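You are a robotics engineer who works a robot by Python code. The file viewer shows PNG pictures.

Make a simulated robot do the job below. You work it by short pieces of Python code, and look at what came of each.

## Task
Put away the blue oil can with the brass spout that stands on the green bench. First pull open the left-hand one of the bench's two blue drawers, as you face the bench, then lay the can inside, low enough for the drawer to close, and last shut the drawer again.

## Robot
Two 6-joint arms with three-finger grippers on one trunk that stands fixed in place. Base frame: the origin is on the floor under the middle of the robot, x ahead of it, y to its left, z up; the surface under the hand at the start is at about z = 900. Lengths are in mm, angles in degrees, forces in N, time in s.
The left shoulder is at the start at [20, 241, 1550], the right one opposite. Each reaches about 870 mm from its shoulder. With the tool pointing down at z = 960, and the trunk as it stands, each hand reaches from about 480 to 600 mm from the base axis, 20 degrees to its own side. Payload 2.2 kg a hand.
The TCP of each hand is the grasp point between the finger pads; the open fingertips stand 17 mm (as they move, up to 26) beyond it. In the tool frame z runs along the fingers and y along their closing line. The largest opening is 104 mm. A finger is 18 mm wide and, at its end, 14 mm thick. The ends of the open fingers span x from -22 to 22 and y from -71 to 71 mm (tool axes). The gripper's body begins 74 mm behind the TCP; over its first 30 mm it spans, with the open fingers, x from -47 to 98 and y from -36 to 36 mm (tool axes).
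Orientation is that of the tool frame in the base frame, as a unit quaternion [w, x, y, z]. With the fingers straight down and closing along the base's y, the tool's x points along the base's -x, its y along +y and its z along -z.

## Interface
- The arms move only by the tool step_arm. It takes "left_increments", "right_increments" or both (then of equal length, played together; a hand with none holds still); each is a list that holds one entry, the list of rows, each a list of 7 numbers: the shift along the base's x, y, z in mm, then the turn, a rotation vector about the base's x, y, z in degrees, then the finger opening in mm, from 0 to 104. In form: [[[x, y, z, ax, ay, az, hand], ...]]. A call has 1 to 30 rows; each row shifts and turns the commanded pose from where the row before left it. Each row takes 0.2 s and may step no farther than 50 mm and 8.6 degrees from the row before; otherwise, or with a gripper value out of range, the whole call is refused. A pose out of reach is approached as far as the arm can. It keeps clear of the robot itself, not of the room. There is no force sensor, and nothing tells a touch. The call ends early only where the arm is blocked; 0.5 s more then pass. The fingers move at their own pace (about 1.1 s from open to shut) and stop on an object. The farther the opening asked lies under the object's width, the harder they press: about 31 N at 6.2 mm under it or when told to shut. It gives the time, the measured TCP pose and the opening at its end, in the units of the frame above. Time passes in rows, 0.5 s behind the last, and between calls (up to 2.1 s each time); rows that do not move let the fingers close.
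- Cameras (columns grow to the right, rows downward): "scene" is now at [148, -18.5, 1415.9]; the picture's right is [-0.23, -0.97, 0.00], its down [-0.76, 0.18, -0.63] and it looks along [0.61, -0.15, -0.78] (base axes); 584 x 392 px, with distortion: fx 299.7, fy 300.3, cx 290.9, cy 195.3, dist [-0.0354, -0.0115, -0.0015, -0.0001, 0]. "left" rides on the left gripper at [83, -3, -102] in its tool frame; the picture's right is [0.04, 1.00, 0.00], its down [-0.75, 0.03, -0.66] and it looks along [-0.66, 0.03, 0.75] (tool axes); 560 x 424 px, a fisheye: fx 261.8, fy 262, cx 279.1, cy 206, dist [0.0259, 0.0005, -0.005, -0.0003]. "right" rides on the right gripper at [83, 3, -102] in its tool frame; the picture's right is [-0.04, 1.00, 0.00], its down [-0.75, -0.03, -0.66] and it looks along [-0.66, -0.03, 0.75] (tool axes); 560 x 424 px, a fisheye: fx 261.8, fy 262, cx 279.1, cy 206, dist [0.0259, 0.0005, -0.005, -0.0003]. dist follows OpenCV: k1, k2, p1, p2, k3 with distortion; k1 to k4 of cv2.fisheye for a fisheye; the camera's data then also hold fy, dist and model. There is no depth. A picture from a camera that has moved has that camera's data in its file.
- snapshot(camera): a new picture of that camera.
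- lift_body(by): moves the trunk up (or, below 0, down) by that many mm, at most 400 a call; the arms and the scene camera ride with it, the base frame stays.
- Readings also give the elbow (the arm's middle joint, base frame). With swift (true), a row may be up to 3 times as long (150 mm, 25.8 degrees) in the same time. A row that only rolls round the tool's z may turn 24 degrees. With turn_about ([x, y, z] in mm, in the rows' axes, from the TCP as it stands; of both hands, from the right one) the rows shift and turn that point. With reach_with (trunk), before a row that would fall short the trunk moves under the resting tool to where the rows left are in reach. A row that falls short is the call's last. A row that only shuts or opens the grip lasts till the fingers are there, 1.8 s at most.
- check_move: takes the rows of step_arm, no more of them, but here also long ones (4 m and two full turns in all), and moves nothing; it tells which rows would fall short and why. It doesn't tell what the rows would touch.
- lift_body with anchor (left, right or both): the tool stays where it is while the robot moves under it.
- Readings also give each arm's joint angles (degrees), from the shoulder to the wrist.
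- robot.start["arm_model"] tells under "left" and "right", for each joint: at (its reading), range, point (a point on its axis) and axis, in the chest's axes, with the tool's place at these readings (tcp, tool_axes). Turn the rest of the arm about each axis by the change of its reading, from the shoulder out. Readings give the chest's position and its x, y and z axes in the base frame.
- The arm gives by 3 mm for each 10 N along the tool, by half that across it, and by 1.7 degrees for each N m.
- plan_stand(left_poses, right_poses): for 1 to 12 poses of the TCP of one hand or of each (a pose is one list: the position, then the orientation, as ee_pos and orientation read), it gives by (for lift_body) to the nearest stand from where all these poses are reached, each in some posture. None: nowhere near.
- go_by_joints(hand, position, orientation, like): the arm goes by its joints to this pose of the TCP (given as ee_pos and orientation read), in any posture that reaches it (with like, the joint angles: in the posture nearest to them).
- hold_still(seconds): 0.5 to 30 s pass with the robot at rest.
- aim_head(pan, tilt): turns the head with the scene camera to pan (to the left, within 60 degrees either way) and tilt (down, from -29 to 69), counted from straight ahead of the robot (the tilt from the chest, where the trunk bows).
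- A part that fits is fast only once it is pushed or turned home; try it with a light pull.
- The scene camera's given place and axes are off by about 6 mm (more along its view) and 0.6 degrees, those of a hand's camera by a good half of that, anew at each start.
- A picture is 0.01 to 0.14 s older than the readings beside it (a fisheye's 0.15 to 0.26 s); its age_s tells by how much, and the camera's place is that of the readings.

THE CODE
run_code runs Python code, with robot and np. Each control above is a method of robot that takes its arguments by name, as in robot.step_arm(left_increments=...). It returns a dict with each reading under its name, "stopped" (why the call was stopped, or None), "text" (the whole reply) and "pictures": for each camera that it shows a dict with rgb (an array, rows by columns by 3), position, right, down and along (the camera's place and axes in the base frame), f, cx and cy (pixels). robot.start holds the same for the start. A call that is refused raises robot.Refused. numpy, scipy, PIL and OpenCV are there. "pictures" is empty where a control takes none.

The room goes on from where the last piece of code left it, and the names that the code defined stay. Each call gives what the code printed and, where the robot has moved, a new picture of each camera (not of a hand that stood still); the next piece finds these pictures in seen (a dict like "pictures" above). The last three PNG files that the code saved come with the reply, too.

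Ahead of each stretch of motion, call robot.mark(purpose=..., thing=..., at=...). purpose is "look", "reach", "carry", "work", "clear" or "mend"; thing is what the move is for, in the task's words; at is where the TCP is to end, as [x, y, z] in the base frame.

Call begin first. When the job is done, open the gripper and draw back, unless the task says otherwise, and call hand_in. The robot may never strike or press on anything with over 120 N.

Request:
begin()

```text
The code runs in /workdir/runs/start0.
time: 0.0
left_ee_pos: [555.1, 294.5, 1185.5]
left_orientation: [0.0, -0.001, 1.0, 0.0]
left_finger_gap: 103.6
left_joint angles: [37.8, 6.8, 0.0, 75.6, 5.9, -113.5, -1.7]
left_elbow: [252.6, 282.6, 1300.1]
right_ee_pos: [498.9, -186.0, 1132.1]
right_orientation: [0.0, -0.001, 1.0, 0.0]
right_finger_gap: 104.2
right_joint angles: [25.1, -8.0, 0.0, 86.4, -7.8, -111.6, 0.5]
right_elbow: [191.5, -196.2, 1255.5]
trunk travel left (down, up): [-742.0, 0.0]
chest position: [-0.2, 0.8, 1549.1]
chest axes: [[1.0, 0.0004, 0.0004], [-0.0004, 1.0, -0.0001], [-0.0004, 0.0001, 1.0]]
head pan, tilt: [-13.5, 51.1]
at 0 s; pictures: scene, right, left
```

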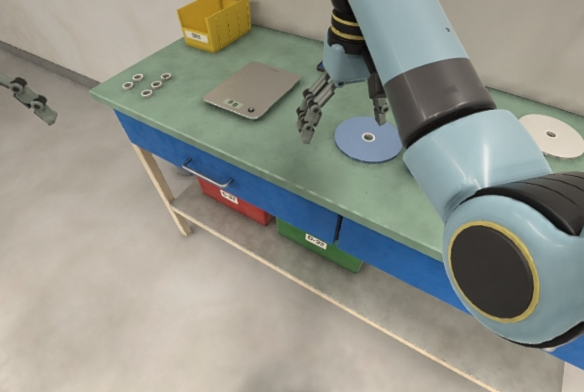

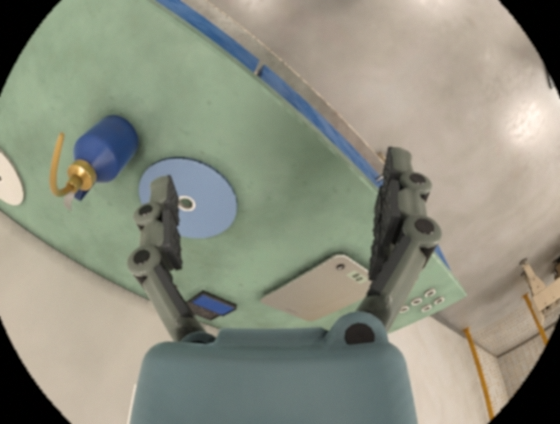

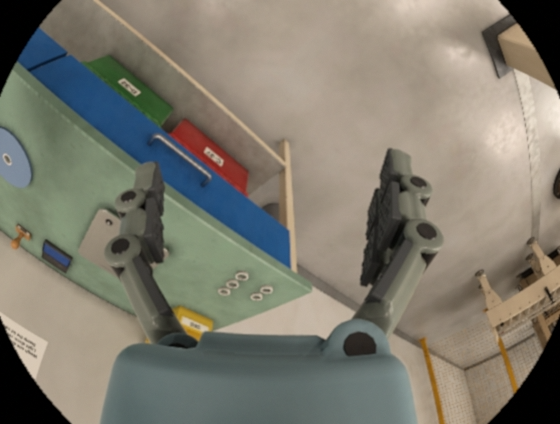

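```python
import json
s=robot.start
for k,v in s.items():
    if k!='pictures': print(k, v if k!='text' else '')
for k,p in s['pictures'].items():
    print(k,{a:(b if a!='rgb' else b.shape) for a,b in p.items()})
from PIL import Image
for k,p in s['pictures'].items():
    im=Image.fromarray(p['rgb']); im.resize((im.width*3,im.height*3),Image.LANCZOS).save(f'{k}0.png')
print([m for m in dir(robot) if not m.startswith('_')])
```

```text
stopped None
text 
time 0.0
left_ee_pos [555.1, 294.5, 1185.5]
left_orientation [0.0, -0.001, 1.0, 0.0]
left_finger_gap 103.6
left_joint angles [37.8, 6.8, 0.0, 75.6, 5.9, -113.5, -1.7]
left_elbow [252.6, 282.6, 1300.1]
right_ee_pos [498.9, -186.0, 1132.1]
right_orientation [0.0, -0.001, 1.0, 0.0]
right_finger_gap 104.2
right_joint angles [25.1, -8.0, 0.0, 86.4, -7.8, -111.6, 0.5]
right_elbow [191.5, -196.2, 1255.5]
trunk travel left (down, up) [-742.0, 0.0]
chest position [-0.2, 0.8, 1549.1]
chest axes [[1.0, 0.0004, 0.0004], [-0.0004, 1.0, -0.0001], [-0.0004, 0.0001, 1.0]]
head pan, tilt [-13.5, 51.1]
arm_model {'left': {'at': [37.81, 6.77, 0.0, 75.58, 5.87, -113.52, -1.73], 'range': [[-66.0, 170.0], [-23.0, 147.0], [0.0, 0.0], [2.0, 144.0], [-164.0, 164.0], [-115.0, 115.0], [-172.0, 172.0]], 'point': [[19.3, 170.1, 0.3], [19.3, 241.1, 0.3], [82.0, 253.2, -80.5], [252.4, 281.6, -250.2], [357.3, 288.0, -237.6], [554.7, 294.3, -151.7], [554.7, 294.3, -206.7]], 'axis': [[0.0, -1.0, -0.0001], [0.7898, 0.0, 0.6134], [0.0, 0.0, 0.0], [0.0723, -0.993, -0.0932], [-0.9166, -0.0293, -0.3988], [0.0317, -0.9995, 0.0006], [0.0003, 0.0006, 1.0]], 'slides': [False, False, False, False, False, False, False], 'tcp': [554.7, 294.2, -363.8], 'tool_axes': [[-1.0, -0.0016, 0.0003], [-0.0016, 1.0, -0.0006], [-0.0003, -0.0006, -1.0]]}, 'right': {'at': [25.06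, -7.98, 0.0, 86.44, -7.77, -111.58, 0.51], 'range': [[-66.0, 170.0], [-23.0, 147.0], [0.0, 0.0], [2.0, 144.0], [-164.0, 164.0], [-115.0, 115.0], [-172.0, 172.0]], 'point': [[19.3, -170.3, 0.2], [19.3, -241.3, 0.2], [62.6, -227.0, -92.1], [191.0, -193.6, -294.7], [296.3, -188.5, -285.5], [496.6, -186.7, -206.3], [496.6, -186.7, -261.3]], 'axis': [[0.0, -1.0, -0.0001], [-0.9057, 0.0, -0.424], [0.0, 0.0, 0.0], [0.0589, -0.9903, -0.1259], [0.93, 0.0086, 0.3674], [0.0093, -1.0, -0.0001], [-0.0004, 0.0001, -1.0]], 'slides': [False, False, False, False, False, False, False], 'tcp': [496.6, -186.6, -418.5], 'tool_axes': [[-1.0, -0.0004, 0.0004], [-0.0004, 1.0, 0.0001], [-0.0004, 0.0001, -1.0]]}}
scene {'position': array([ 148. ,  -18.5, 1415.9]), 'right': array([-2.334e-01, -9.724e-01,  2.000e-04]), 'down': array([-0.7569,  0.1816, -0.6278]), 'along': array([ 0.6104, -0.1466, -0.7784]), 'f': 299.7, 'cx': 290.9, 'cy': 195.3, 'fy': 300.3, 'dist': array([-0.0354, -0.0115, -0.0015, -0.0001,  0.    ]), 'model': 'radial', 'age_s': 0.067, 'rgb': (392, 584, 3)}
right {'position': array([ 414.3, -181.6, 1233.8]), 'right': array([3.800e-02, 9.993e-01, 4.000e-04]), 'down': array([ 0.7543, -0.0289,  0.6559]), 'along': array([ 0.6555, -0.0246, -0.7548]), 'f': 261.8, 'cx': 279.1, 'cy': 206.0, 'fy': 262.0, 'dist': array([ 0.0259,  0.0005, -0.005 , -0.0003]), 'model': 'fisheye', 'age_s': 0.215, 'rgb': (424, 560, 3)}
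left {'position': array([ 471.6,  291.4, 1288.4]), 'right': array([-0.0425,  0.9991, -0.0016]), 'down': array([0.7533, 0.0331, 0.6569]), 'along': array([ 0.6563,  0.0267, -0.754 ]), 'f': 261.8, 'cx': 279.1, 'cy': 206.0, 'fy': 262.0, 'dist': array([ 0.0259,  0.0005, -0.005 , -0.0003]), 'model': 'fisheye', 'age_s': 0.224, 'rgb': (424, 560, 3)}
['Refused', 'start']
at 0 s; pictures: scene0.png, right0.png, left0.png
```

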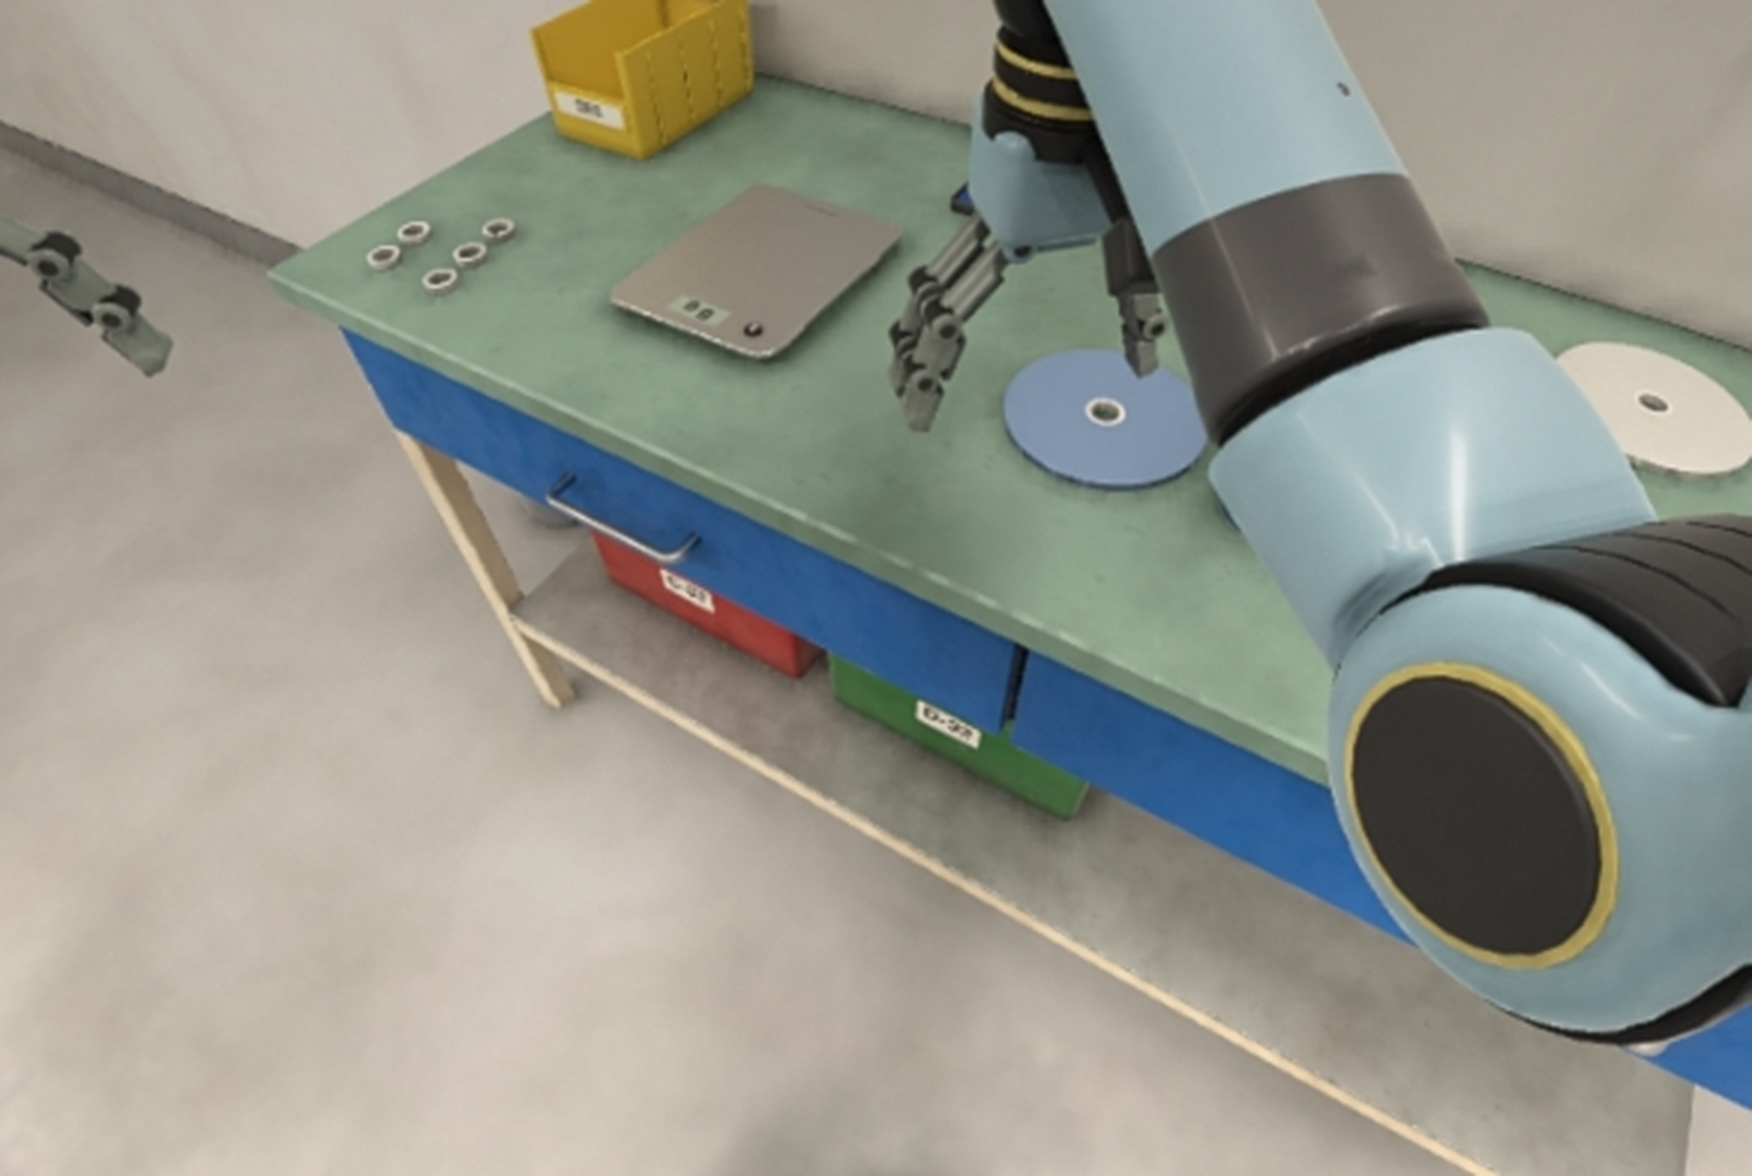

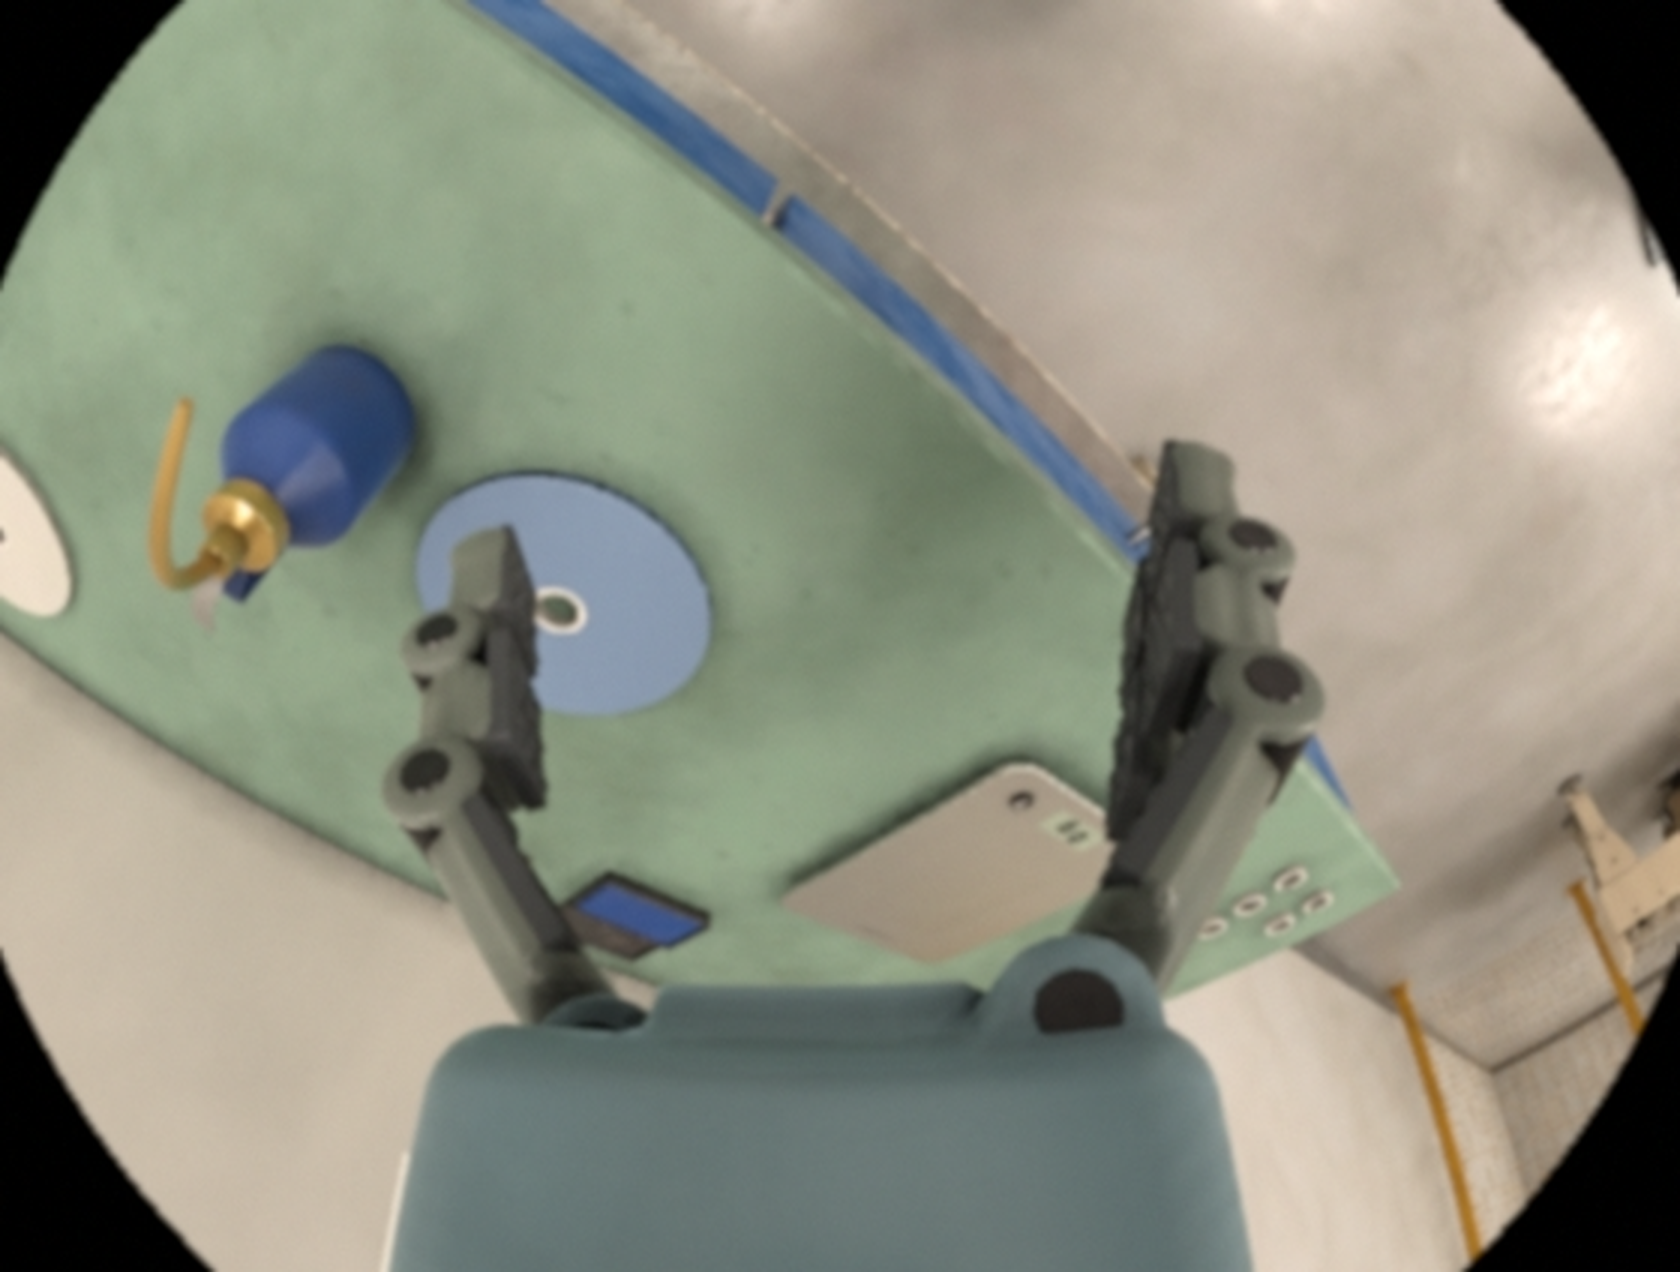

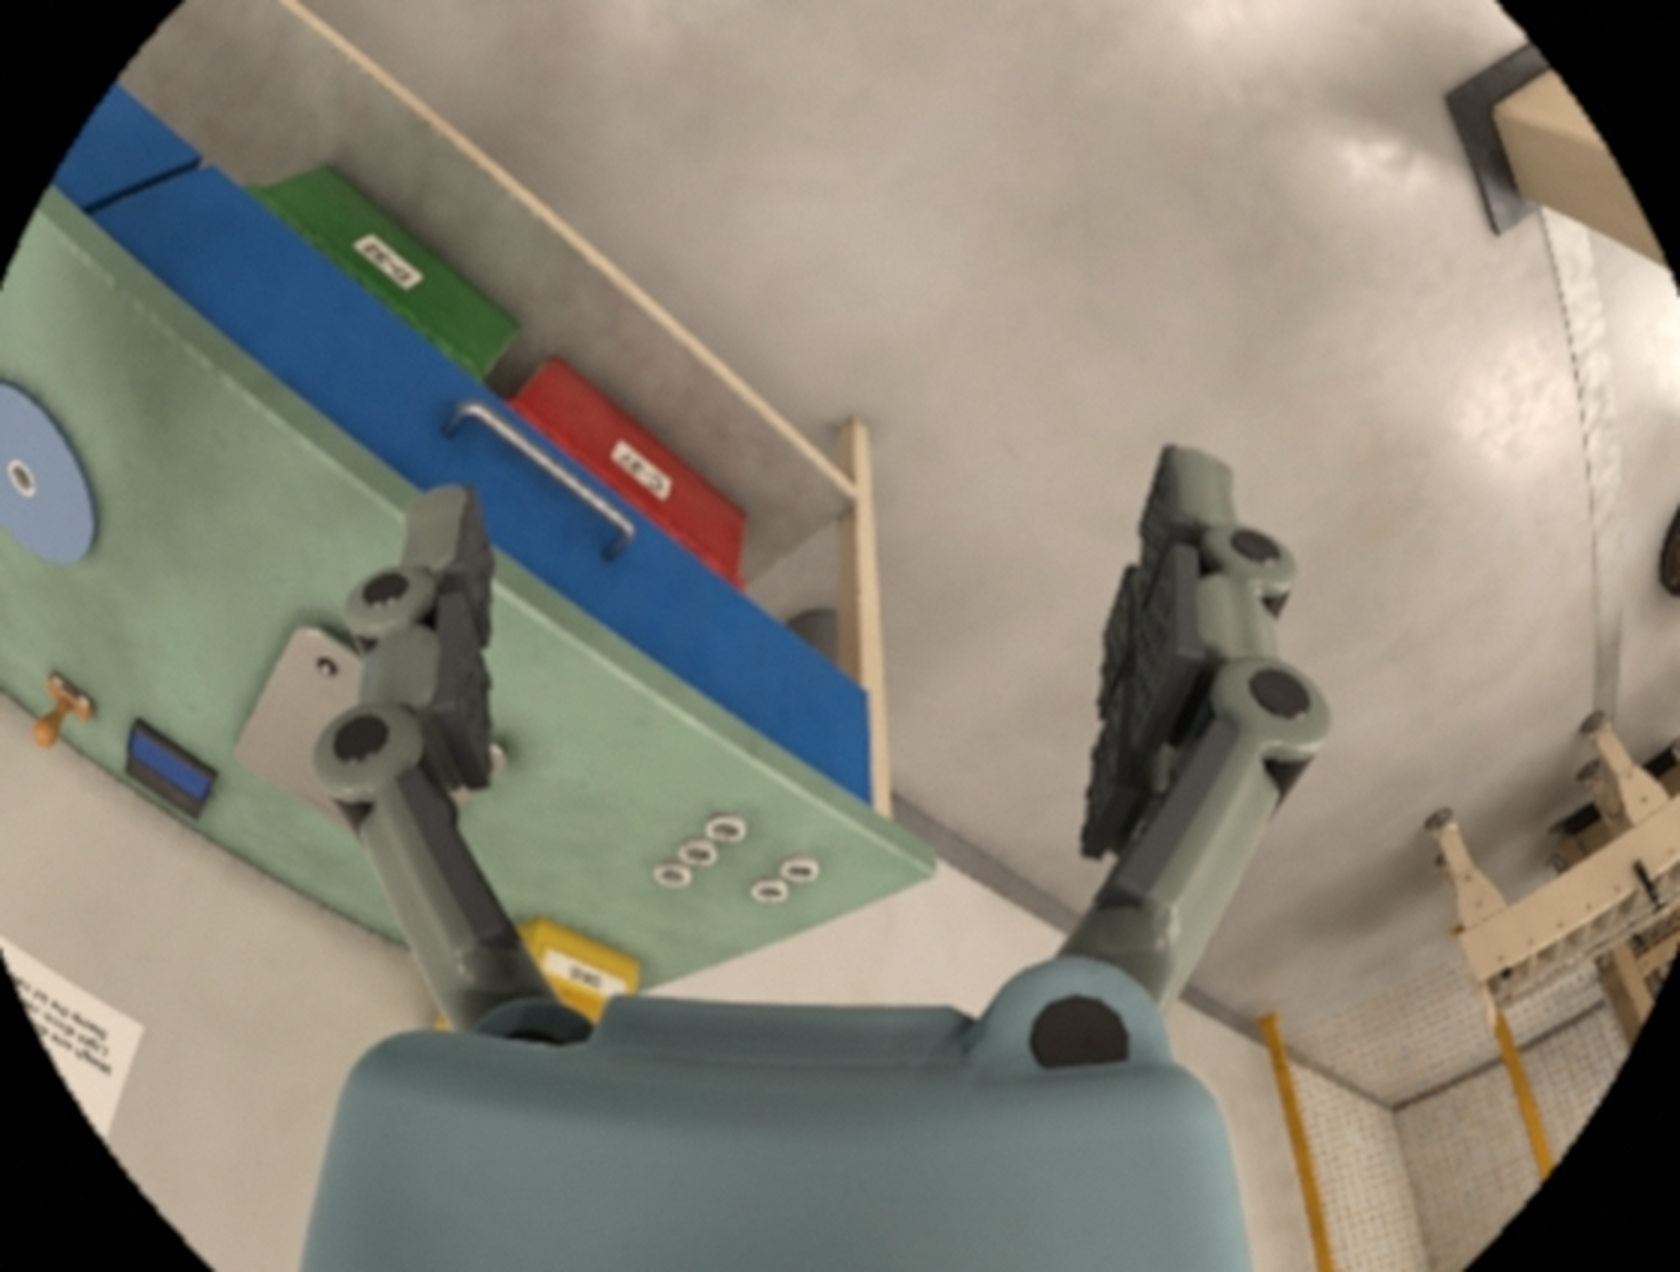

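```python
import cv2
from scipy.spatial.transform import Rotation as Rot
from scipy.optimize import least_squares
from PIL import ImageDraw
np.set_printoptions(precision=1,suppress=True,linewidth=150)
def Km(p): return np.array([[p['f'],0,p['cx']],[0,p.get('fy',p['f']),p['cy']],[0,0,1.]])
def Rm(p):
    M=np.array([p['right'],p['down'],p['along']],float).T
    u,_,vt=np.linalg.svd(M); return u@vt
def ray(p,uv):
    pt=np.array(uv,float).reshape(1,1,2)
    if p['model']=='fisheye': n=cv2.fisheye.undistortPoints(pt,Km(p),np.array(p['dist'],float))
    else: n=cv2.undistortPoints(pt,Km(p),np.array(p['dist'],float))
    d=Rm(p)@np.array([n[0,0,0],n[0,0,1],1.]); return np.array(p['position'],float), d/np.linalg.norm(d)
def proj(p,X):
    X=np.atleast_2d(np.array(X,float)); c=(X-np.array(p['position']))@Rm(p)
    if p['model']=='fisheye':
        r=np.hypot(c[:,0],c[:,1]); th=np.arctan2(r,c[:,2]); k=p['dist']
        td=th*(1+k[0]*th**2+k[1]*th**4+k[2]*th**6+k[3]*th**8); s=td/np.maximum(r,1e-9)
        return np.c_[p['f']*c[:,0]*s+p['cx'],p['fy']*c[:,1]*s+p['cy']]
    uv,_=cv2.projectPoints(c.reshape(-1,1,3),np.zeros(3),np.zeros(3),Km(p),np.array(p['dist'],float)); return uv.reshape(-1,2)
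def onz(p,uv,z):
    o,d=ray(p,uv); return o+d*(z-o[2])/d[2]
def tri(*obs):
    A=np.zeros((3,3));b=np.zeros(3);rs=[ray(p,uv) for p,uv in obs]
    for o,d in rs:
        M=np.eye(3)-np.outer(d,d);A+=M;b+=M@o
    X=np.linalg.solve(A,b); return X,np.array([np.linalg.norm(np.cross(X-o,d)) for o,d in rs])
def crop(p,box,sc,name,pts=None,rot=False):
    im=Image.fromarray(p['rgb']).crop(box); im=im.resize((im.width*sc,im.height*sc),Image.BICUBIC)
    d=ImageDraw.Draw(im)
    for x in range((box[0]//10+1)*10,box[2],10):
        X=(x-box[0]+.5)*sc; d.line([X,0,X,8],fill='red'); 
        if x%20==0 or sc>5: d.text((X-8,10),str(x),fill='red')
    for y in range((box[1]//10+1)*10,box[3],10):
        Y=(y-box[1]+.5)*sc; d.line([0,Y,8,Y],fill='red'); 
        if y%20==0 or sc>5: d.text((10,Y-5),str(y),fill='red')
    if pts is not None:
        for u,v in pts:
            X=(u-box[0]+.5)*sc;Y=(v-box[1]+.5)*sc; d.ellipse([X-1.5,Y-1.5,X+1.5,Y+1.5],fill='red')
    im.save(name)
S0,R0,L0=[s['pictures'][k] for k in('scene','right','left')]
t=lambda x,y:((x+.5)/3-.5,(y+.5)/3-.5)
print('disc',tri((S0,t(1105,411)),(R0,t(559,610)),(L0,t(21,478))))
print('corner',tri((S0,t(270,274)),(R0,t(1398,884)),(L0,t(935,870))))
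print('scale button',tri((S0,t(753,329)),(R0,t(1021,800)),(L0,t(327,667))))
for a,b,c in [((440,280),(1290,880),(726,830)),((384,257),(1316,902),(800,870)),((414,232),(1280,926),(768,891)),((469,253),(1249,905),(698,854))]:
    print('nut',tri((S0,t(*a)),(R0,t(*b)),(L0,t(*c))))
print('handle L foot',tri((S0,t(570,478)),(L0,t(610,556))))
print('handle R foot',tri((S0,t(696,540)),(L0,t(450,430))))
print('handle L corner',tri((S0,t(551,499)),(L0,t(630,531))))
print('handle R corner',tri((S0,t(673,560)),(L0,t(468,406))))
print('front bottom right',tri((S0,t(998,733)),(L0,t(213,167)),(R0,t(792,196))))
print('front bottom left',tri((S0,t(394,425)),(L0,t(866,692))))
crop(S0,(160,140,260,210),10,'a.png');crop(L0,(130,110,230,200),10,'b.png');crop(R0,(30,100,160,220),8,'c.png')
```

```text
disc (array([ 669.9, -341.5,  925.5]), array([0.9, 0.6, 0.4]))
corner (array([1114.5,  408.9,  901.8]), array([2.9, 1.6, 3.2]))
scale button (array([846.8, -74.5, 929. ]), array([0.8, 1.5, 1.5]))
nut (array([1032.8,  219.9,  915. ]), array([3.4, 0.6, 3.8]))
nut (array([1097.6,  282.9,  912.7]), array([3.3, 1.1, 4.3]))
nut (array([1132.6,  253.1,  917.1]), array([3. , 0.9, 3.9]))
nut (array([1074.8,  192.2,  915.2]), array([2.3, 1.3, 3.5]))
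handle L foot (array([841.7, 123.9, 793.9]), array([1.3, 1.3]))
handle R foot (array([725.9,  11.7, 796.7]), array([0.1, 0.1]))
handle L corner (array([818.1, 143.1, 792.3]), array([1.2, 1.2]))
handle R corner (array([703.8,  34.1, 800.8]), array([0.8, 0.8]))
front bottom right (array([ 504.9, -214.6,  723.6]), array([1.9, 2.4, 1.6]))
front bottom left (array([1069.9,  345.5,  715.6]), array([0.8, 0.8]))
at 0 s; pictures: a.png, b.png, c.png
```

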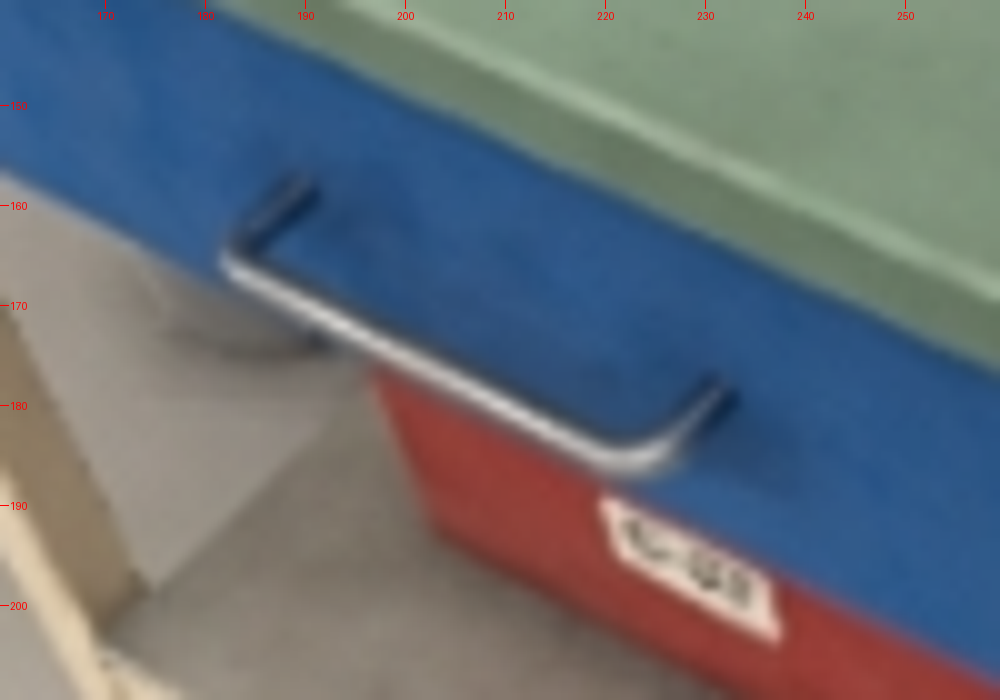

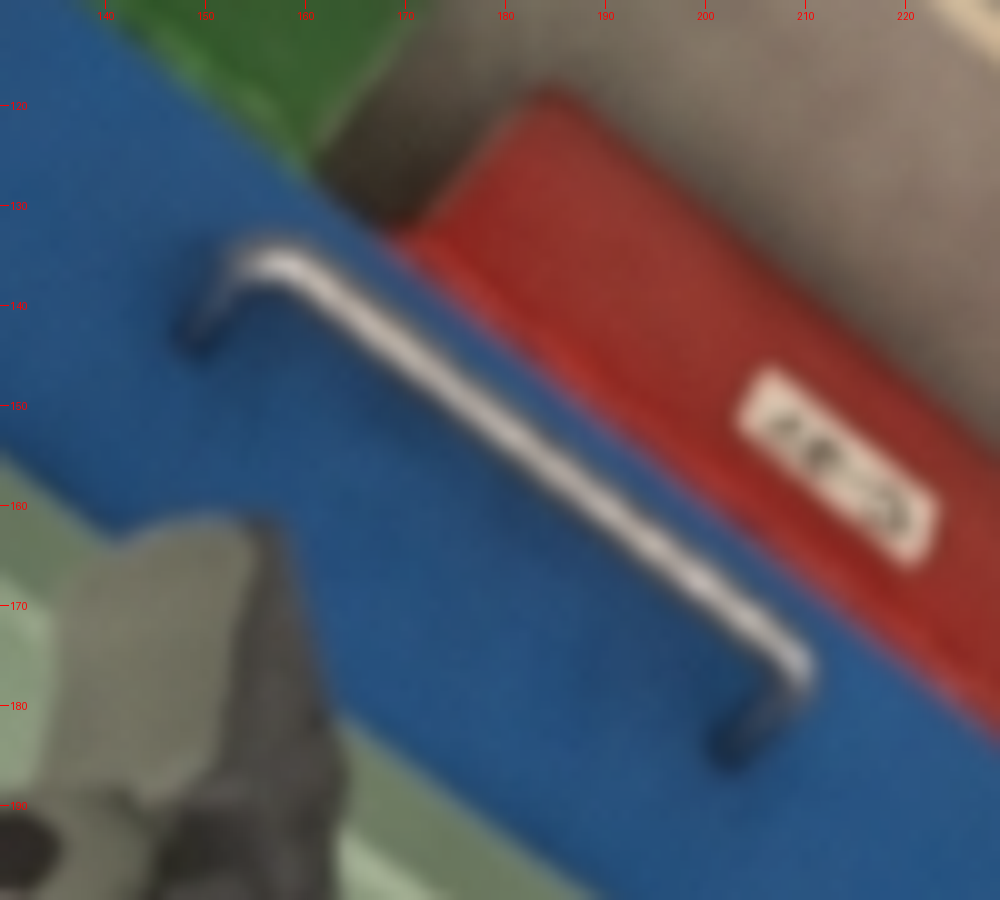

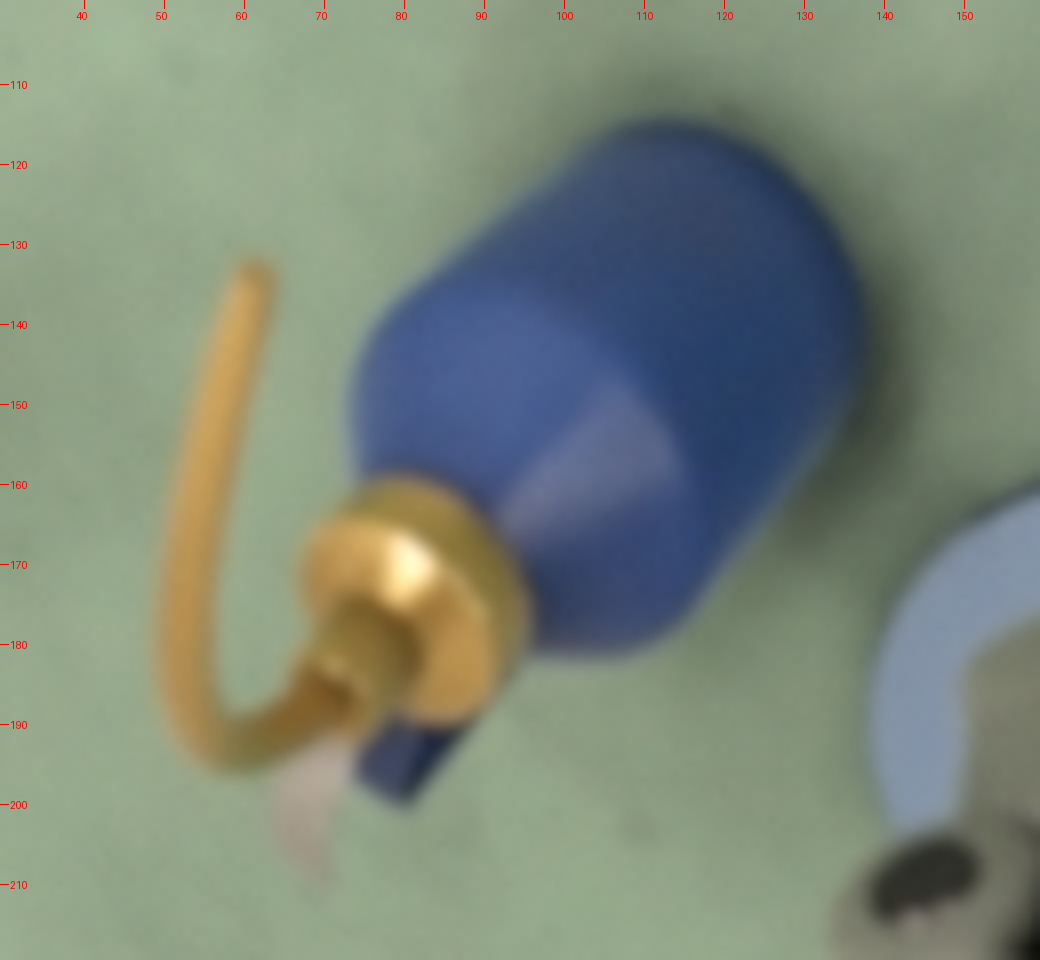

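```python
for z in (900,910):
    print(z)
    base=[(104,118.5),(112,114.5),(120,116),(128,121),(134,129),(137.5,139),(136.5,148)]
    P=np.array([onz(R0,b,z)[:2] for b in base])
    r=least_squares(lambda q:np.linalg.norm(P-q[:2],axis=1)-q[2],[*P.mean(0),30]);print(r.x,r.fun)
    c=r.x
    # axis heights
    def hgt(uv):
        o,d=ray(R0,uv); tt=((c[:2]-o[:2])@d[:2])/(d[:2]@d[:2]); X=o+tt*d; return X, np.linalg.norm(X[:2]-c[:2])
    for nm,uv in [('shoulder',(95,159)),('captop',(79.5,177.5)),('pump top',(73,186)),('bend',(57,193))]: print(nm,hgt(uv))
    print('edge scene',[onz(S0,t(*q),z) for q in [(272,274),(500,388),(800,535),(1100,665),(1320,755)]])
    print('edge left',[onz(L0,t(*q),z) for q in [(930,868),(700,718),(510,594),(300,432),(100,278)]])
    print('edge right',[onz(R0,t(*q),z) for q in [(1398,884),(1120,577),(900,348),(700,182),(500,40)]])
    print('back',[onz(S0,t(*q),z) for q in [(760,72),(960,124),(1470,260),(1740,340)]])
    print('white disc',onz(S0,t(1653,403),z+15))
```

```text
900
[ 552.  -438.2   36.8] [-0.7  0.8  0.3 -0.  -0.7 -0.1  0.4]
shoulder (array([ 551.7, -438.4,  966.7]), np.float64(0.3922502271059858))
captop (array([ 552.8, -437.9, 1008.7]), np.float64(0.8255036970754593))
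pump top (array([ 553.4, -437.5, 1025.5]), np.float64(1.576122257598214))
bend (array([ 544.8, -441.9, 1049.5]), np.float64(8.114618303276902))
edge scene [array([1112.7,  404.5,  900. ]), array([855.5, 159.4, 900. ]), array([615.9, -72.3, 900. ]), array([ 448.7, -251.5,  900. ]), array([ 349.2, -364. ,  900. ])]
edge left [array([1119.7,  405.7,  900. ]), array([912.4, 205.8, 900. ]), array([797.1,  83. , 900. ]), array([668.3, -40.9, 900. ]), array([ 540.5, -181. ,  900. ])]
edge right [array([1116.1,  412.1,  900. ]), array([679.1, -33.7, 900. ]), array([ 545.1, -158.9,  900. ]), array([ 465.6, -240. ,  900. ]), array([ 392.3, -316.2,  900. ])]
back [array([1486. , -176.4,  900. ]), array([1263.9, -399.9,  900. ]), array([ 841. , -846.3,  900. ]), array([  657.9, -1044.7,   900. ])]
white disc [ 582.1 -841.7  915. ]
910
[ 547.9 -430.6   35.7] [-0.6  0.8  0.3 -0.  -0.7 -0.1  0.4]
shoulder (array([ 547.6, -430.7,  974.7]), np.float64(0.3804991722504035))
captop (array([ 548.6, -430.2, 1015.5]), np.float64(0.800773208354119))
pump top (array([ 549.2, -429.8, 1031.7]), np.float64(1.528904693958589))
bend (array([ 540.9, -434.1, 1055. ]), np.float64(7.871520092076456))
edge scene [array([1094. ,  396.3,  910. ]), array([841.8, 155.9, 910. ]), array([606.8, -71.2, 910. ]), array([ 442.9, -247. ,  910. ]), array([ 345.3, -357.3,  910. ])]
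edge left [array([1103. ,  402.8,  910. ]), array([901.1, 208. , 910. ]), array([788.7,  88.3, 910. ]), array([663.2, -32.4, 910. ]), array([ 538.7, -168.9,  910. ])]
edge right [array([1095.1,  394.3,  910. ]), array([671.2, -38.1, 910. ]), array([ 541.2, -159.5,  910. ]), array([ 464. , -238.3,  910. ]), array([ 393. , -312.2,  910. ])]
back [array([1460. , -173.3,  910. ]), array([1242.2, -392.5,  910. ]), array([ 827.5, -830.3,  910. ]), array([  648. , -1024.8,   910. ])]
white disc [ 573.4 -825.3  925. ]
at 0 s; pictures: none, as the robot has not moved
```

```python
c=np.array([550,-434.]);zb=905
def onplane(p,uv,pt,nrm):
    o,d=ray(p,uv); return o+d*((np.array(pt)-o)@nrm)/(d@nrm)
for phi in (150,165,180,195,210,225):
    sd=np.array([np.cos(np.radians(phi)),np.sin(np.radians(phi)),0]); w=np.cross([0,0,1],sd)
    out=[]
    for uv in [(72,186),(60,193),(53,182),(53.5,165),(57,147),(61.5,133),(77,198),(69,209)]:
        X=onplane(R0,uv,[*c,0],w); out.append((round((X[:2]-c)@sd[:2]),round(X[2]-zb)))
    print(phi,out)
print(onz(R0,(74,196.5),1000),onz(R0,(80,200.5),1000))
U=np.array([0.710,0.704,0]);U/=np.linalg.norm(U);N=np.array([-U[1],U[0],0]);Z=np.array([0,0,1.])
def q_of(R): x,y,z,w=Rot.from_matrix(R).as_quat(); return [w,x,y,z]
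def R_of(q): return Rot.from_quat([q[1],q[2],q[3],q[0]]).as_matrix()
def pose(p,R): return [float(v) for v in list(p)+q_of(R)]
def Rhandle(a,sg=-1):
    a=np.radians(a); z=-N*np.cos(a)-Z*np.sin(a); x=sg*U; return np.array([x,np.cross(z,x),z]).T
H=np.array([761,89,796.])
for a in (0,15,30,40):
    try: print(a,robot.plan_stand(left_poses=[pose(H+N*d,Rhandle(a)) for d in (0,100,200,300)]))
    except Exception as e: print(a,e)
```

```text
150 [(-1, 125), (10, 150), (35, 160), (55, 156), (72, 149), (84, 141), (-30, 115), (-31, 136)]
165 [(-1, 125), (7, 148), (26, 152), (43, 144), (57, 131), (68, 119), (-21, 123), (-22, 143)]
180 [(0, 125), (6, 146), (22, 147), (37, 135), (50, 119), (60, 103), (-17, 127), (-17, 147)]
195 [(0, 125), (6, 145), (21, 144), (35, 128), (48, 108), (58, 90), (-15, 130), (-16, 150)]
210 [(0, 125), (5, 144), (21, 140), (35, 122), (49, 99), (59, 77), (-15, 133), (-15, 152)]
225 [(0, 125), (6, 143), (22, 136), (37, 115), (53, 87), (66, 62), (-15, 136), (-15, 155)]
[ 588.4 -478.6 1000. ] [ 596.2 -470.9 1000. ]
0 {'stopped': None, 'text': 'by: -600.0', 'by': -600.0, 'pictures': {}}
15 {'stopped': None, 'text': 'by: -600.0', 'by': -600.0, 'pictures': {}}
30 {'stopped': None, 'text': 'by: -600.0', 'by': -600.0, 'pictures': {}}
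40 {'stopped': None, 'text': 'by: -700.0', 'by': -700.0, 'pictures': {}}
at 0 s; pictures: scene
```

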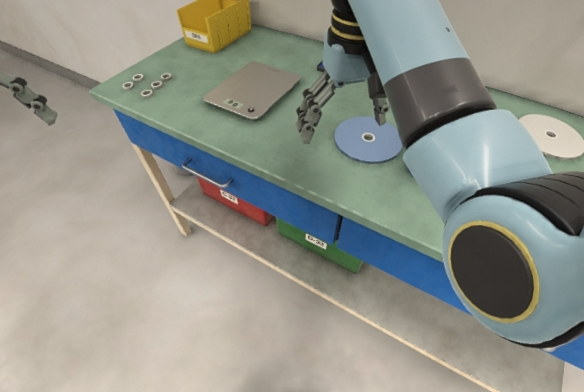

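```python
def Rtool(head,down,roll):
    # roll 0: camera below/behind (as at start), 180: camera above
    h=np.radians(head);a=np.radians(down)
    z=np.array([np.cos(h)*np.cos(a),np.sin(h)*np.cos(a),-np.sin(a)]); y=np.array([-np.sin(h),np.cos(h),0]); x=np.cross(y,z)
    return np.array([x,y,z]).T@Rot.from_euler('z',roll,degrees=True).as_matrix()
def ps(**k):
    try: return robot.plan_stand(**k)['by']
    except Exception as e: return str(e)
for hd in (-45,-30,-15):
  for a in (10,25,40):
    z=Rtool(hd,a,0)[:,2]; y=np.cross(z,-U); y/=np.linalg.norm(y); R=np.array([np.cross(y,z),y,z]).T
    print(hd,a,[ps(left_poses=[pose(H+N*d,R)]) for d in (0,50,150,300)])
print('pick',[ps(right_poses=[pose([550,-434,950],Rtool(0,b,180))]) for b in (10,20,30)])
print('place',[ps(right_poses=[pose([540,10,770],Rtool(45,b,0))]) for b in (60,75,90)])
```

```text
-45 10 [-600.0, -600.0, -500.0, -400.0]
-45 25 [-700.0, -600.0, -500.0, -400.0]
-45 40 [-700.0, -600.0, -500.0, -400.0]
-30 10 [-600.0, -500.0, -500.0, -400.0]
-30 25 [-600.0, -500.0, -400.0, -300.0]
-30 40 [-600.0, -500.0, -400.0, -300.0]
-15 10 [-500.0, -500.0, -400.0, -400.0]
-15 25 [-600.0, -500.0, -400.0, -300.0]
-15 40 [-600.0, -500.0, -400.0, -300.0]
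pick [-200.0, -200.0, -200.0]
place [None, None, None]
at 0 s; pictures: scene
```

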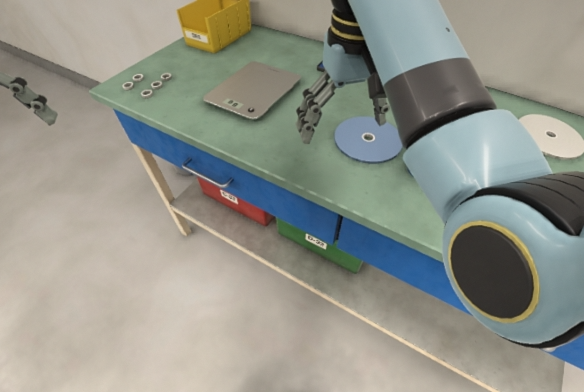

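```python
AM=s['arm_model']
def fk(hand,q,chest=None,all=False):
    m=AM[hand];R=np.eye(3);p=np.zeros(3);pts=[]
    for i in range(7):
        a=np.array(m['axis'][i]);c0=np.array(m['point'][i]);pts.append(R@c0+p)
        if np.linalg.norm(a)<.5: continue
        Ri=Rot.from_rotvec(a/np.linalg.norm(a)*np.radians(q[i]-m['at'][i])).as_matrix()
        p=p+R@(c0-Ri@c0);R=R@Ri
    T=R@np.array(m['tcp'])+p;RT=R@np.array(m['tool_axes']).T;pts=np.array(pts)
    if chest is not None:
        cp,cR=chest;T=cR@T+cp;RT=cR@RT;pts=pts@cR.T+cp
    return (T,RT,pts) if all else (T,RT)
IDX=[0,1,3,4,5,6]
def ik(hand,p,R,chest,q0):
    rg=np.array(AM[hand]['range'])[IDX]
    def f(x):
        q=np.zeros(7);q[IDX]=x;T,RT=fk(hand,q,chest)
        return np.r_[T-p,200*Rot.from_matrix(RT@R.T).as_rotvec()]
    r=least_squares(f,np.clip(np.array(q0,float)[IDX],rg[:,0]+.01,rg[:,1]-.01),bounds=(rg[:,0],rg[:,1]),max_nfev=60)
    q=np.zeros(7);q[IDX]=r.x;return q,np.linalg.norm(r.fun)
def ikall(hand,p,R,chest):
    out=[]
    for j5 in(-120,-40,40,120):
      for j6 in(-60,60):
        for j7 in (-100,100):
          q,e=ik(hand,p,R,chest,[30,10,0,70,j5,j6,j7])
          if e<1 and not any(np.abs(q-o).max()<2 for o in out): out.append(q)
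    return out
def ch(by): return (np.array([0,0,1549.+by]),np.eye(3))
def Rh(hd,a):
    z=Rtool(hd,a,0)[:,2]; y=np.cross(z,-U); y/=np.linalg.norm(y); return np.array([np.cross(y,z),y,z]).T
def row_to(p0,R0_,p,R,g): return [float(v) for v in [*(np.array(p)-p0),*np.degrees(Rot.from_matrix(R@R0_.T).as_rotvec()),g]]
pl=np.array(s['left_ee_pos']);Rl=R_of(s['left_orientation']);pr=np.array(s['right_ee_pos']);Rr=R_of(s['right_orientation'])
for hd,a,P in[(-45,20,H),(-30,20,H),(-30,20,H-U*35),(-20,20,H-U*35)]:
    print(hd,a,robot.check_move(left_increments=[[row_to(pl,Rl,P,Rh(hd,a),50)]])['text'])
    for by in(-300,-400,-500,-600): print('  ',by,ikall('left',P,Rh(hd,a),ch(by))[:2])
```

```text
-45 20 left hand would fall short: row 1 (row 1: the arm is stretched; short by 285.0 mm and 48.0 degrees; the last pose is in reach with the trunk moved by -450.0 mm; with reach_with the robot looks for a place from which the rows are in reach)
   -300 []
   -400 [array([ 60.3,  -1. ,   0. ,   9.6, -98.3,  41.1, 172. ]), array([ 59.9,  -1. ,   0. ,  10.6,  81.1, -41.2,  -7.3])]
   -500 [array([  50.1,   -1.1,    0. ,   48.2, -124.3,   51.9, -151.4]), array([ 50.1,  -1.1,   0. ,  48.2,  55.7, -51.9,  28.7])]
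   -600 [array([  54.4,   -1.2,    0. ,   58.3, -132. ,   60.8, -137.7]), array([ 54.4,  -1.2,   0. ,  58.3,  48. , -60.8,  42.3])]
-30 20 left hand would fall short: row 1 (row 1: the arm is stretched; short by 259.0 mm and 46.0 degrees; the last pose is in reach with the trunk moved by -400.0 mm; with reach_with the robot looks for a place from which the rows are in reach)
   -300 []
   -400 [array([  43.1,   -5. ,    0. ,   42.8, -127.9,   30.2, -156.7]), array([ 43.1,  -5.1,   0. ,  42.8,  52.1, -30.2,  23.3])]
   -500 [array([  43. ,   -5.8,    0. ,   61.1, -145.7,   43.4, -135.4]), array([ 43. ,  -5.8,   0. ,  61.1,  34.3, -43.4,  44.6])]
   -600 [array([  48.5,   -6.2,    0. ,   69.5, -152.6,   55. , -125.2]), array([ 48.5,  -6.2,   0. ,  69.5,  27.3, -55. ,  54.8])]
-30 20 left hand would fall short: row 1 (row 1: the arm is stretched; short by 243.0 mm and 43.0 degrees; the last pose is in reach with the trunk moved by -400.0 mm; with reach_with the robot looks for a place from which the rows are in reach)
   -300 []
   -400 [array([  36.9,   -8. ,    0. ,   53.3, -137.5,   32.2, -148.6]), array([ 36.9,  -8. ,   0. ,  53.3,  42.5, -32.1,  31.4])]
   -500 [array([  38.3,   -9.1,    0. ,   69. , -151.5,   45.7, -131.9]), array([ 38.3,  -9.1,   0. ,  69. ,  28.5, -45.7,  48.1])]
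   -600 [array([  44.5,  -10. ,    0. ,   76.7, -157.6,   57.7, -123. ]), array([ 44.5, -10. ,   0. ,  76.7,  22.4, -57.7,  57. ])]
-20 20 left hand would fall short: row 1 (row 1: the arm is stretched; short by 226.0 mm and 42.0 degrees; the last pose is in reach with the trunk moved by -400.0 mm; with reach_with the robot looks for a place from which the rows are in reach)
   -300 [array([ 45.3,  -9.6,   0. ,  18.4, -67.6,  10.8, 137.2]), array([ 45.3,  -9.6,   0. ,  18.5, 112.2, -10.7, -42.7])]
   -400 [array([  34.2,  -11.6,    0. ,   57. , -158.5,   25.6, -132.4]), array([ 34.2, -11.6,   0. ,  57. ,  21.5, -25.6,  47.6])]
   -500 [array([ 36. , -13.4,   0. ,  72. ,  11.3, -41.3,  58. ])]
   -600 [array([ 42.4, -14.6,   0. ,  79.5,   6.8, -54.7,  63.3])]
at 0 s; pictures: scene
```

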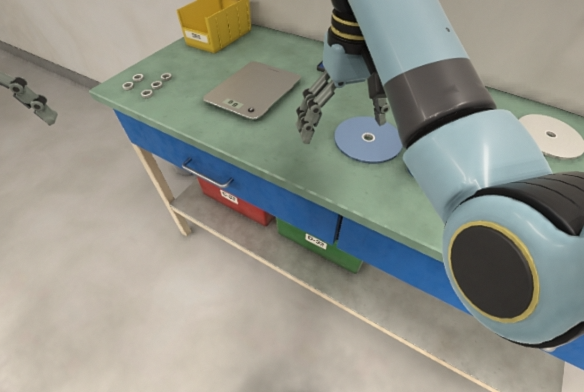

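```python
def bench_clear(X):
    # distance to the bench slab (front edge n=-478, top 910)
    dn=X@N+478; dz=X[2]-910
    return np.hypot(max(dn,0),max(dz,0))
def show(hand,P,R,by):
    for q in ikall(hand,np.array(P,float),R,ch(by)):
        T,RT,pts=fk(hand,q,ch(by),True)
        seg=[pts[3]+(pts[5]-pts[3])*k for k in np.linspace(0,1,6)]
        print('   ',by,q,'elb',pts[3],'wr',pts[5],'clr',np.array([bench_clear(x) for x in seg]).round())
for hd,b in[(0,15),(0,25),(-10,20),(0,45)]:
    print('pick',hd,b)
    for by in(-200,-300,-400): show('right',[550,-434,950],Rtool(hd,b,180),by)
def B(u,n,z): return U*u+N*n+Z*z
for hd,b,P in[(45,75,B(340,-390,770)),(45,65,B(340,-390,770)),(90,65,B(340,-390,770))]:
    print('place',hd,b,P)
    for by in(-200,-300,-400): show('right',P,Rtool(hd,b,0),by)
```

```text
pick 0 15
    -200 [  -3.7   30.9    0.    89.6 -148.1   11.    -1.1] elb [  30.9 -417.3 1053.2] wr [ 345.1 -433.9 1005. ] clr [215. 175. 141. 116. 105.  95.]
    -300 [  -4.6   41.5    0.   105.    17.2  -23.8 -154.8] elb [  29.1 -468.9  990.7] wr [ 345.  -433.9 1005. ] clr [148. 119.  98.  89.  92.  95.]
    -300 [  -4.6   41.6    0.   105.1 -162.7   23.8   25.2] elb [  29.1 -469.   990.8] wr [ 345.1 -433.9 1005. ] clr [148. 119.  98.  90.  92.  95.]
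    -400 [  -1.7   55.     0.   115.3   19.4  -34.6 -141.9] elb [  44.1 -522.4  951.6] wr [ 345.  -433.9 1005. ] clr [87. 70. 65. 74. 84. 95.]
    -400 [  -1.7   55.     0.   115.4 -160.6   34.7   38.1] elb [  44.1 -522.6  951.7] wr [ 345.1 -433.9 1005. ] clr [87. 70. 65. 74. 84. 95.]
pick 0 25
    -200 [  -1.9   32.9    0.    93.4 -150.9   26.     4.2] elb [  40.2 -427.7 1060.1] wr [ 357.7 -433.9 1039.8] clr [209. 177. 152. 138. 134. 130.]
    -300 [  -1.1   43.5    0.   107.    27.   -37.9 -160.9] elb [  45.  -477.5  999.6] wr [ 357.7 -433.9 1039.7] clr [140. 120. 110. 114. 122. 130.]
    -300 [  -1.1   43.5    0.   107.  -153.    38.    19.1] elb [  45.1 -477.6  999.8] wr [ 357.7 -433.9 1039.8] clr [140. 120. 110. 114. 122. 130.]
    -400 [   4.1   55.2    0.   115.5   32.6  -48.  -151.7] elb [  63.9 -523.1  956.1] wr [ 357.7 -433.9 1039.7] clr [ 77.  71.  80.  96. 113. 130.]
    -400 [   4.1   55.2    0.   115.5 -147.4   48.    28.4] elb [  63.9 -523.3  956.2] wr [ 357.7 -433.9 1039.8] clr [ 77.  71.  80.  96. 113. 130.]
    -400 [-40.  124.8   0.  115.5 158.8  36.1 143.1] elb [ 168.5 -523.2 1279.5] wr [ 357.7 -433.9 1039.7] clr [370. 322. 274. 226. 178. 130.]
pick -10 20
    -200 [  -2.6   26.9    0.    94.4   -1.3  -24.4 -149.8] elb [  36.1 -396.6 1042.1] wr [ 353.7 -399.3 1022.6] clr [216. 180. 148. 126. 117. 113.]
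    -300 [  -1.5   35.9    0.   108.9    4.9  -39.8 -146.5] elb [  42.7 -442.6  970.6] wr [ 353.7 -399.3 1022.6] clr [147. 119. 100.  94. 102. 113.]
    -400 [   4.4   46.1    0.   118.4   13.3  -53.4 -142.8] elb [  68.1 -488.5  914.2] wr [ 353.7 -399.3 1022.6] clr [ 83.  61.  55.  69.  91. 113.]
pick 0 45
    -200 [   6.8   33.4    0.    94.3 -148.3   55.4    2.8] elb [  83.4 -430.2 1068.3] wr [ 400.  -433.9 1100.1] clr [195. 178. 173. 177. 184. 190.]
    -300 [  11.1   41.2    0.   104.7   36.3  -67.6 -169.6] elb [  99.2 -467.3 1001.7] wr [ 400.  -433.9 1100.1] clr [119. 118. 131. 151. 170. 190.]
    -300 [  11.1   41.2    0.   104.7 -143.7   67.7   10.4] elb [  99.2 -467.4 1001.8] wr [ 400.  -433.9 1100.1] clr [119. 118. 131. 151. 170. 190.]
    -300 [-54.  138.8   0.  104.7 164.   22.2 154. ] elb [ 245.9 -467.6 1376.3] wr [ 400.  -434.2 1099.9] clr [466. 411. 356. 300. 245. 190.]
    -400 [  20.7   46.8    0.   109.9   42.5  -80.  -165.4] elb [ 130.9 -491.6  940.3] wr [ 400.  -433.9 1100.1] clr [ 48.  63.  94. 126. 158. 190.]
    -400 [  20.7   46.9    0.   109.9 -137.5   80.    14.6] elb [ 130.9 -491.7  940.5] wr [ 400.  -433.9 1100.1] clr [ 48.  63.  94. 126. 158. 190.]
place 45 75 [516.  -37.5 770. ]
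    -200 [ 23.3 -17.4   0.   54.9  -7.  -67.5 -37.5] elb [ 177.1 -138.5 1060.7] wr [477.2 -76.5 974.9] clr [296. 259. 221. 184. 146. 109.]
    -300 [ 20.9 -21.4   0.   75.7 -10.6 -86.  -39.5] elb [ 161.7 -115.8  961.6] wr [477.2 -76.5 974.9] clr [287. 249. 212. 176. 141. 109.]
place 45 65 [516.  -37.5 770. ]
    -200 [ 17.7 -15.7   0.   61.8   2.  -61.3 -43.3] elb [ 148.7 -148.6 1043.6] wr [ 452.6 -101.1  962.3] clr [299. 260. 220. 181. 141. 102.]
    -300 [ 15.6 -19.6   0.   82.   -2.3 -79.5 -42.6] elb [ 135.8 -125.9  946.1] wr [ 452.6 -101.1  962.3] clr [295. 255. 215. 176. 138. 102.]
place 90 65 [516.  -37.5 770. ]
    -200 [ 32.2 -10.9   0.   40.8  16.5 -71.6 -89.3] elb [ 224.7 -176.4 1080.3] wr [ 516.1 -127.3  962.3] clr [259. 217. 176. 136.  96.  58.]
    -200 [  32.2  -10.9    0.    40.8 -163.5   71.6   90.6] elb [ 224.7 -176.5 1080.3] wr [ 516.1 -127.3  962.3] clr [258. 217. 176. 136.  96.  58.]
    -300 [ 27.3 -13.3   0.   66.7  13.1 -92.  -83.3] elb [ 199.9 -162.4  966.5] wr [ 516.1 -127.3  962.3] clr [229. 191. 153. 117.  83.  58.]
    -400 [  29.8  -15.6    0.    80.6   11.9 -107.6  -78.5] elb [ 210.2 -149.1  877.5] wr [ 516.1 -127.3  962.3] clr [224. 184. 144. 106.  73.  58.]
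at 0 s; pictures: none, as the robot has not moved
```

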